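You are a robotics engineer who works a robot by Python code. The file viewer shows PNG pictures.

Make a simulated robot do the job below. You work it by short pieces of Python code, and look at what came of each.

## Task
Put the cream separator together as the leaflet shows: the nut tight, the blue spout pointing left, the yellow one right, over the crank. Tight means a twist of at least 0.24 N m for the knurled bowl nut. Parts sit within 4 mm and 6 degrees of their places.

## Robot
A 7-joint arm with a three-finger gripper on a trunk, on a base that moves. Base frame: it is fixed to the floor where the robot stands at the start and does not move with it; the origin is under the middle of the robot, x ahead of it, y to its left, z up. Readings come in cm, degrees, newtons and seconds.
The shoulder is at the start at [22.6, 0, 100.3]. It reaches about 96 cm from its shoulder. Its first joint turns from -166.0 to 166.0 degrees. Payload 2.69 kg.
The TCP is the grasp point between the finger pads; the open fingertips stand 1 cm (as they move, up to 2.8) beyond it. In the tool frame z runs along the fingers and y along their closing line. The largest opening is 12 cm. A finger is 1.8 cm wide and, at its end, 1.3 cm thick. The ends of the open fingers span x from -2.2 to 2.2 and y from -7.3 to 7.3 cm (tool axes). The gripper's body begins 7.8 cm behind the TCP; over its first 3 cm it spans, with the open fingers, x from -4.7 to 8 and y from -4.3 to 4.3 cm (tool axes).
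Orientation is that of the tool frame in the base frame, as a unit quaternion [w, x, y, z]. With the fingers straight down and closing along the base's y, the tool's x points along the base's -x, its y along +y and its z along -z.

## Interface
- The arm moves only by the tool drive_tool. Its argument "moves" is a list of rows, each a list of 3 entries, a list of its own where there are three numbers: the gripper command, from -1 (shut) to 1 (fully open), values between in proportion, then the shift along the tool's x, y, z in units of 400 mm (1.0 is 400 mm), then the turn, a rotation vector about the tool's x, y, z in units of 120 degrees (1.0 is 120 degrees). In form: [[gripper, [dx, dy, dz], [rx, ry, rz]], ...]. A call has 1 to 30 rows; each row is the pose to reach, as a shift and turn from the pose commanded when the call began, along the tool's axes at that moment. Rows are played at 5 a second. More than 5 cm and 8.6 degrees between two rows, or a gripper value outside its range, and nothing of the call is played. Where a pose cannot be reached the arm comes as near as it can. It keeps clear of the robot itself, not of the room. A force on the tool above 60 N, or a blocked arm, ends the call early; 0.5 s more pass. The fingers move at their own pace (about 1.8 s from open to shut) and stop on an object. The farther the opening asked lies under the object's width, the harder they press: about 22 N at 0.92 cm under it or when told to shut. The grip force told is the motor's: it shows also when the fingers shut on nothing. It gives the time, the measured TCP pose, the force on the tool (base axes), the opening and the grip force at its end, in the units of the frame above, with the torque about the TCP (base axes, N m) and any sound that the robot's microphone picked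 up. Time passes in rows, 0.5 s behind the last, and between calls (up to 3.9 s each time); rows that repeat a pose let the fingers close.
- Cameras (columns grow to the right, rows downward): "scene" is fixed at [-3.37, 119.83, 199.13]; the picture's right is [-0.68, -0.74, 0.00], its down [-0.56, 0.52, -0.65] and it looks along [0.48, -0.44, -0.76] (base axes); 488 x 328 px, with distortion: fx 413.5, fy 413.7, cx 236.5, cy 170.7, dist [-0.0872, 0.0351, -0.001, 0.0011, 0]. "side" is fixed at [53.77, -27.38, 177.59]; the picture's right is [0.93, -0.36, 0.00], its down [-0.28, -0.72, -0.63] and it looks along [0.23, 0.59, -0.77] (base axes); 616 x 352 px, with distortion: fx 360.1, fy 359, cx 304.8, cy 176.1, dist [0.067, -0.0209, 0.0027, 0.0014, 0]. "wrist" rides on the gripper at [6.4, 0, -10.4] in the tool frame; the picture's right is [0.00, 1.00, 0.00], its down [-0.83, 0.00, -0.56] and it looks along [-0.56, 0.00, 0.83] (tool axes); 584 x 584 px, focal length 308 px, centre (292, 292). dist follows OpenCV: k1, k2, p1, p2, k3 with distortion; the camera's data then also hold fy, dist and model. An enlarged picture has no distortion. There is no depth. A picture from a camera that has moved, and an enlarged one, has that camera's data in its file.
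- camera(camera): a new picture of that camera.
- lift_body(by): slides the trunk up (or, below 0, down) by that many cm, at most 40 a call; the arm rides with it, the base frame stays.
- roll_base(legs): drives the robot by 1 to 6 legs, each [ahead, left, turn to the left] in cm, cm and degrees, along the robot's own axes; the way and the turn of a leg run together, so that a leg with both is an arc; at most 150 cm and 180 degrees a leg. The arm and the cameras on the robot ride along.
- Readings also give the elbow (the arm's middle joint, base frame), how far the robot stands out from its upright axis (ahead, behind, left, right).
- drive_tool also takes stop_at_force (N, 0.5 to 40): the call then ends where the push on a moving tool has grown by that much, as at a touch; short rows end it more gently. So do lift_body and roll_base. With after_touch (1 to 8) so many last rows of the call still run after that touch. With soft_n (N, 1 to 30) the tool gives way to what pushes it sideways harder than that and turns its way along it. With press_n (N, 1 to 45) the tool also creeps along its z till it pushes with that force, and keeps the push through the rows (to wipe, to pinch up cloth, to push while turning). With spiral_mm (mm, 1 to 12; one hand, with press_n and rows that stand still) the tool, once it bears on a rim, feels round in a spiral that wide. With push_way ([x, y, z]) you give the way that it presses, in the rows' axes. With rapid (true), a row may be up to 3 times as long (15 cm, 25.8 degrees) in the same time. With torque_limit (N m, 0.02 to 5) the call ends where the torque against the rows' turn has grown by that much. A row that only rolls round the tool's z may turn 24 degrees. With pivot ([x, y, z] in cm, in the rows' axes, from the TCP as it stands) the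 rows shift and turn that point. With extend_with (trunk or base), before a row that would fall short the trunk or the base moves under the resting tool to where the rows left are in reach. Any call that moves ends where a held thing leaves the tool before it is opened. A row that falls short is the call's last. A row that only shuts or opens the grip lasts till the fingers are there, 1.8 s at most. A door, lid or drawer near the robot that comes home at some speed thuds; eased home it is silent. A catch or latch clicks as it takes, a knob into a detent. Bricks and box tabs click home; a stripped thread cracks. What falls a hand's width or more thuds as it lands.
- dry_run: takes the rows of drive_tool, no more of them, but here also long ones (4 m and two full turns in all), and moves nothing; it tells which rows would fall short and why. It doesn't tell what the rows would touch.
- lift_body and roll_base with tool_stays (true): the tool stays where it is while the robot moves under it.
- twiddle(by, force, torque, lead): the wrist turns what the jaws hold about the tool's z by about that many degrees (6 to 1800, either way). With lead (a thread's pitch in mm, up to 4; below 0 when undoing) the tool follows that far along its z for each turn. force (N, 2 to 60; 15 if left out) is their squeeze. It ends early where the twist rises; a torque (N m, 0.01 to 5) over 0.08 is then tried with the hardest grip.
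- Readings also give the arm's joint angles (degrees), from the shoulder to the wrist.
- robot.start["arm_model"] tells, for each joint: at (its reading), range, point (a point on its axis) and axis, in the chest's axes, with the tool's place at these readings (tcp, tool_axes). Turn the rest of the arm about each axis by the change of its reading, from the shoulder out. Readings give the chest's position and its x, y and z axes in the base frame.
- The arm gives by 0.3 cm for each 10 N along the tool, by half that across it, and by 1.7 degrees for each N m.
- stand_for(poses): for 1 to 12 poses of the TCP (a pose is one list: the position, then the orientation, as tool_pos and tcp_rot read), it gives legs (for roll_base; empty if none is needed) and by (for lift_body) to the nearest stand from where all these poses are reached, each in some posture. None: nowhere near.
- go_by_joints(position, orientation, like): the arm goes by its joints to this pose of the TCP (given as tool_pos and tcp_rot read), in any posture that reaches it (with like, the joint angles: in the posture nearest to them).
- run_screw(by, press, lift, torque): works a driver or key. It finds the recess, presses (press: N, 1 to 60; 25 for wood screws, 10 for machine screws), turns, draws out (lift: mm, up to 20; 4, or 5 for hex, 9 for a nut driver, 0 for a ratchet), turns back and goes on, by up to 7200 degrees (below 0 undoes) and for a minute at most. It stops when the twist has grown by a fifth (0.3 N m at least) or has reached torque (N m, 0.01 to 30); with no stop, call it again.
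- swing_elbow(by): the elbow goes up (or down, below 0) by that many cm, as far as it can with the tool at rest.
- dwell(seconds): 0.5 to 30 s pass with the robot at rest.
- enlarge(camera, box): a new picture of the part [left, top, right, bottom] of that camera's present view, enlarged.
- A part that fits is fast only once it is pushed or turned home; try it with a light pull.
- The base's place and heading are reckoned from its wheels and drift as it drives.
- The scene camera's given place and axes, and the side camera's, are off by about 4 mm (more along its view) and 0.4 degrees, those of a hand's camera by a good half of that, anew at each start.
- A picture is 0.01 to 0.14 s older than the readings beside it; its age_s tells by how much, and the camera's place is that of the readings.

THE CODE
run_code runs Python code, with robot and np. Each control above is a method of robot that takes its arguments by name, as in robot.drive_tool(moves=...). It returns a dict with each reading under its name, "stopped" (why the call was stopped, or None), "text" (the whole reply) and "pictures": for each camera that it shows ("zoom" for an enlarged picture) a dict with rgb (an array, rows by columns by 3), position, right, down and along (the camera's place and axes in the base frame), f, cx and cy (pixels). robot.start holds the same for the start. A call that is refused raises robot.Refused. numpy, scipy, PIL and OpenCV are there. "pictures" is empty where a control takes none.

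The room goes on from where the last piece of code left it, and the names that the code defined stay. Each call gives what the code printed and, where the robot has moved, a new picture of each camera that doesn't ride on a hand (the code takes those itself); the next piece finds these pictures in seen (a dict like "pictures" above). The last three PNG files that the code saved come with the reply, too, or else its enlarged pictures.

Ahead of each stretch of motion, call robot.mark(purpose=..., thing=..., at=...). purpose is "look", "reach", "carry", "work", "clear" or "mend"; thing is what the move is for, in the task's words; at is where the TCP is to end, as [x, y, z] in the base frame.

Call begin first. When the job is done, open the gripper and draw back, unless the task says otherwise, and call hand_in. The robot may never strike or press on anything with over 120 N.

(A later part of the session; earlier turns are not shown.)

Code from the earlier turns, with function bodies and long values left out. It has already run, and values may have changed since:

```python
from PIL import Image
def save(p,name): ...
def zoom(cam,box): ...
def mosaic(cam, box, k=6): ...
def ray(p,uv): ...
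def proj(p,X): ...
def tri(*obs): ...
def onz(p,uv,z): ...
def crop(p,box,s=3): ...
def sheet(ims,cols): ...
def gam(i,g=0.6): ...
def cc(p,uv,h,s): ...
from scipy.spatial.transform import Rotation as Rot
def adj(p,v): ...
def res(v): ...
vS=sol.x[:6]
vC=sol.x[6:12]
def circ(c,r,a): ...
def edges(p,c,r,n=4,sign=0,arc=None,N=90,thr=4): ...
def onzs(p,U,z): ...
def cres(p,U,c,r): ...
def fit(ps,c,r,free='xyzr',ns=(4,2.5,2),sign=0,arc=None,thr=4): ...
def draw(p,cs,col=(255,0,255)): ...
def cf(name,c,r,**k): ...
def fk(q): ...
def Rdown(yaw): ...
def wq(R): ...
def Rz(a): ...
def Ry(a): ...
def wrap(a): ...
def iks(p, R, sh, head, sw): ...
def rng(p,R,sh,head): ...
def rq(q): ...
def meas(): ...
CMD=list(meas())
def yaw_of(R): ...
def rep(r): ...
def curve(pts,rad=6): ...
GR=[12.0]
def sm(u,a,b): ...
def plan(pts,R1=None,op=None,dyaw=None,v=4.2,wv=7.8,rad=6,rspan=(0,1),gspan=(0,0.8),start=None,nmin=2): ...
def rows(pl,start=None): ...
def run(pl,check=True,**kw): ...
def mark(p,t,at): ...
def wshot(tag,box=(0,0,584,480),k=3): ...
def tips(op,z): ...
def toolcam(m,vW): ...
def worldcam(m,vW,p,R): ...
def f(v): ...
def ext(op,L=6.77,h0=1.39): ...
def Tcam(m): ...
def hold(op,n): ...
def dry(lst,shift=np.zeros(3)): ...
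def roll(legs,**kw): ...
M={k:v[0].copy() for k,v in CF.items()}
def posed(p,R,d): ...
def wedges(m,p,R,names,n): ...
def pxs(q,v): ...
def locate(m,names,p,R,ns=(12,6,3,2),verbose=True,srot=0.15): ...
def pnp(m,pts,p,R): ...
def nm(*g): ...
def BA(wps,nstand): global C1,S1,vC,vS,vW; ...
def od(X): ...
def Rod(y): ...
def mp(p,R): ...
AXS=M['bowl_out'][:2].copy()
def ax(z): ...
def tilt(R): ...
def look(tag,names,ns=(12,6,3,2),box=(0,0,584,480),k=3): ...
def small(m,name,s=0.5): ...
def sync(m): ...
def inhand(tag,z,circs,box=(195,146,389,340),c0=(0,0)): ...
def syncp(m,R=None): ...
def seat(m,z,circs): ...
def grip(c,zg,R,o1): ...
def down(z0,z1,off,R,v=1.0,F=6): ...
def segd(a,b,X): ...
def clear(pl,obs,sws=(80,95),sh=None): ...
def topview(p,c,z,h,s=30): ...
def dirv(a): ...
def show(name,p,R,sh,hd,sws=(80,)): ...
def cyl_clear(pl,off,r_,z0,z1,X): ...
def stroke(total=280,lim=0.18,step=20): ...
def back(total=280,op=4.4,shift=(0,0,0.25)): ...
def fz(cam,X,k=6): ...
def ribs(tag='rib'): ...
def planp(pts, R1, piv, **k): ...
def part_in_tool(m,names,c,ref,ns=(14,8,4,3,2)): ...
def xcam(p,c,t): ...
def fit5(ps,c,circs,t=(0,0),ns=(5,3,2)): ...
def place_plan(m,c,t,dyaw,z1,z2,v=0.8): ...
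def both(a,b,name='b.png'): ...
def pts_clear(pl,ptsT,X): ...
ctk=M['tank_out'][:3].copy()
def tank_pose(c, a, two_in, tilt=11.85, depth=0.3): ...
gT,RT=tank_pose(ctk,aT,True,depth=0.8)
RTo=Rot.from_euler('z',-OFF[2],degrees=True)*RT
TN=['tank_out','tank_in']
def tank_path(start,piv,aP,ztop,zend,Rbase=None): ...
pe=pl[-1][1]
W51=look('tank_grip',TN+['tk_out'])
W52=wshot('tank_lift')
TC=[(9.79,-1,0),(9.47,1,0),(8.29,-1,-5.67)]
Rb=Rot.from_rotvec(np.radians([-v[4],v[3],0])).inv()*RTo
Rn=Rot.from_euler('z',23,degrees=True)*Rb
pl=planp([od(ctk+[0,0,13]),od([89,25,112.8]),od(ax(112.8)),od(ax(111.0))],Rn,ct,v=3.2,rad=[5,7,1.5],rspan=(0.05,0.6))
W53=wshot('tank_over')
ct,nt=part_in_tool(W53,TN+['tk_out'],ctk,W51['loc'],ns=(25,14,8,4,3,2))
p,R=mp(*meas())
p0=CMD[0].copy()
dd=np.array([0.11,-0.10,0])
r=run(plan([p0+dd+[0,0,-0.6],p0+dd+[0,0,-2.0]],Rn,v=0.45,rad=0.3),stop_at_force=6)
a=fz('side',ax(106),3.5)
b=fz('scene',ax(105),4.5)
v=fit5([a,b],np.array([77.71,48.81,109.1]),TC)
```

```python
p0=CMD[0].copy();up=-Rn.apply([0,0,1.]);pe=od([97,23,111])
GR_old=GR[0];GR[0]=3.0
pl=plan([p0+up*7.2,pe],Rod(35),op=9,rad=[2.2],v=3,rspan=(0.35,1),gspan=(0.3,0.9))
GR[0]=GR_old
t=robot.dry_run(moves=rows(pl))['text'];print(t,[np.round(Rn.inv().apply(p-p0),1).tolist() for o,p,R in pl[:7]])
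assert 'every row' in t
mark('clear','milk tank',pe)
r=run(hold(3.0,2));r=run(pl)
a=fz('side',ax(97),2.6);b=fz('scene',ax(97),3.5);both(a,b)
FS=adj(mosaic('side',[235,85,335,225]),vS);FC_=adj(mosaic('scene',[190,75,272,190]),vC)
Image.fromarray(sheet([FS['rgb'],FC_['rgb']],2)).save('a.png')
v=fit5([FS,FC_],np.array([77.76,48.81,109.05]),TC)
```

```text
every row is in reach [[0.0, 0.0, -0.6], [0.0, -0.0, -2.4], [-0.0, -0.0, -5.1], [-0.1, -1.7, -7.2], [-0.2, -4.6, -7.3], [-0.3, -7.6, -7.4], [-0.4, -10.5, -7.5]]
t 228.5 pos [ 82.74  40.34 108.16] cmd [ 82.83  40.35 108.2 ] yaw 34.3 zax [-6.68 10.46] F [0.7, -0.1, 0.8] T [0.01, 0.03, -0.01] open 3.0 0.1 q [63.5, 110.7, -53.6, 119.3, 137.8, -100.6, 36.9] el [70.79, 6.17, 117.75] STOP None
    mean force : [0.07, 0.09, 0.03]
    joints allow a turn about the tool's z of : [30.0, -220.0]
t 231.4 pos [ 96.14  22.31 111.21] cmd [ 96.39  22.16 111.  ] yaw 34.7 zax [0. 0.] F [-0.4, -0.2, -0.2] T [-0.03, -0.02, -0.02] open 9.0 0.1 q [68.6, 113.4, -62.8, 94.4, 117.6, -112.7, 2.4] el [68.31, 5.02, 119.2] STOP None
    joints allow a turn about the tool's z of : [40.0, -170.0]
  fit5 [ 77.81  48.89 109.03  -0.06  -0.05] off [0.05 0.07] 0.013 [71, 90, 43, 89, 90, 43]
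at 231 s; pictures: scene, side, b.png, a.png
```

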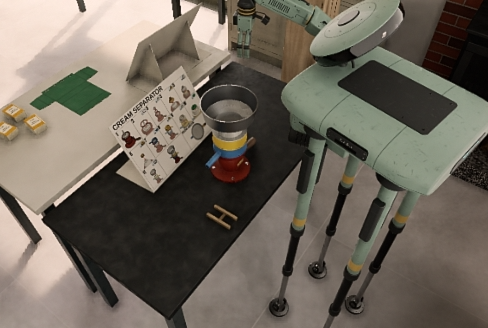

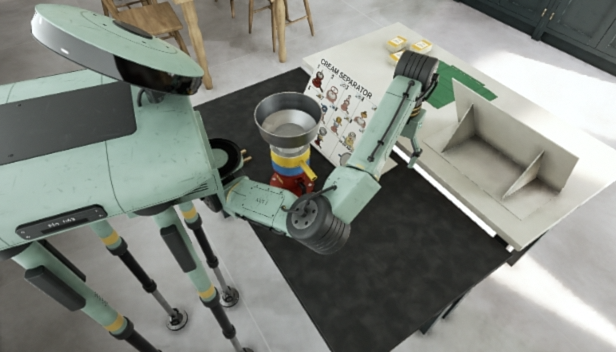

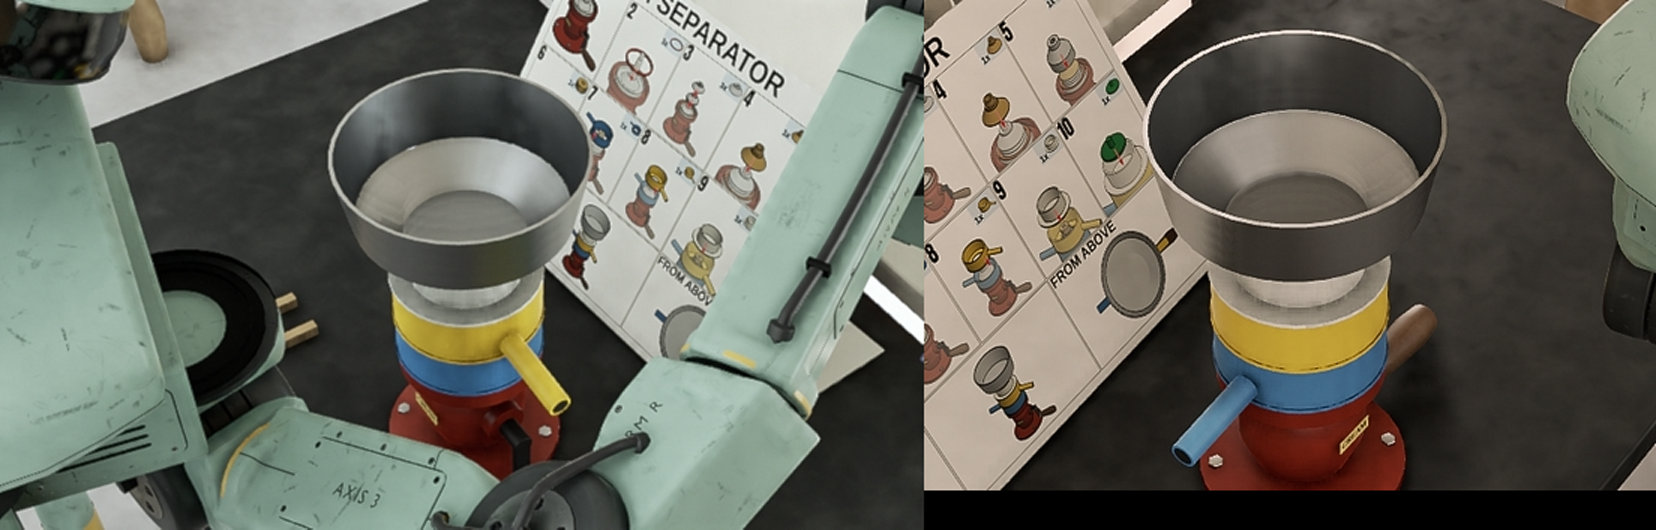

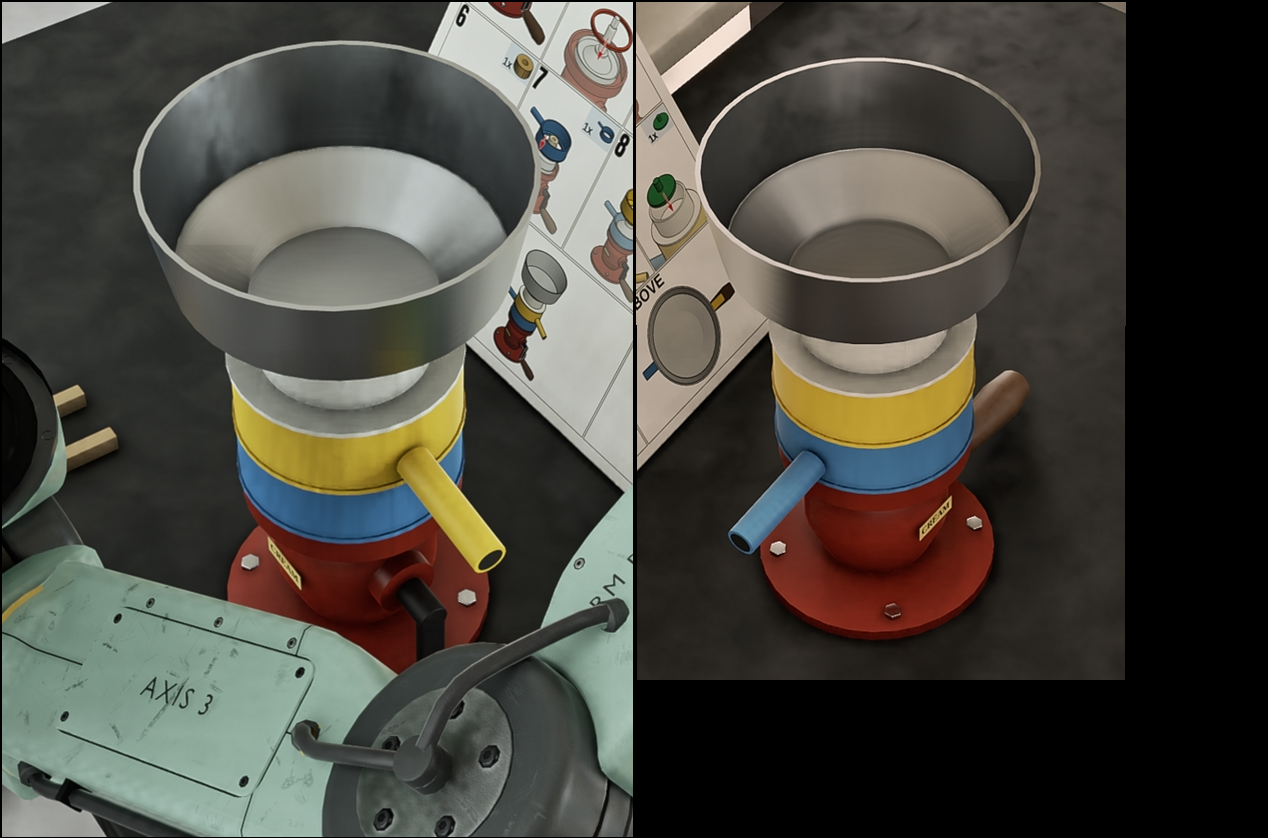

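```python
for n_,p_,uv,z_,t_ in(('yellow',FS,(490,560),93.25,-77.7),('blue',FC_,(740-634,543),89.42,102.3)):
    X=onz(p_,uv,z_);d=X[:2]-AXS;print(n_,X,np.hypot(*d).round(2),'deg off',(np.degrees(np.arctan2(d[1],d[0]))-t_).round(1))
```

```text
yellow [80.59 35.46 93.25] 13.65 deg off -0.3
blue [74.76 62.28 89.42] 13.79 deg off 0.3
at 231 s; pictures: none, as the robot has not moved
```

Request:
hand_in()

```text
Handed in.
```

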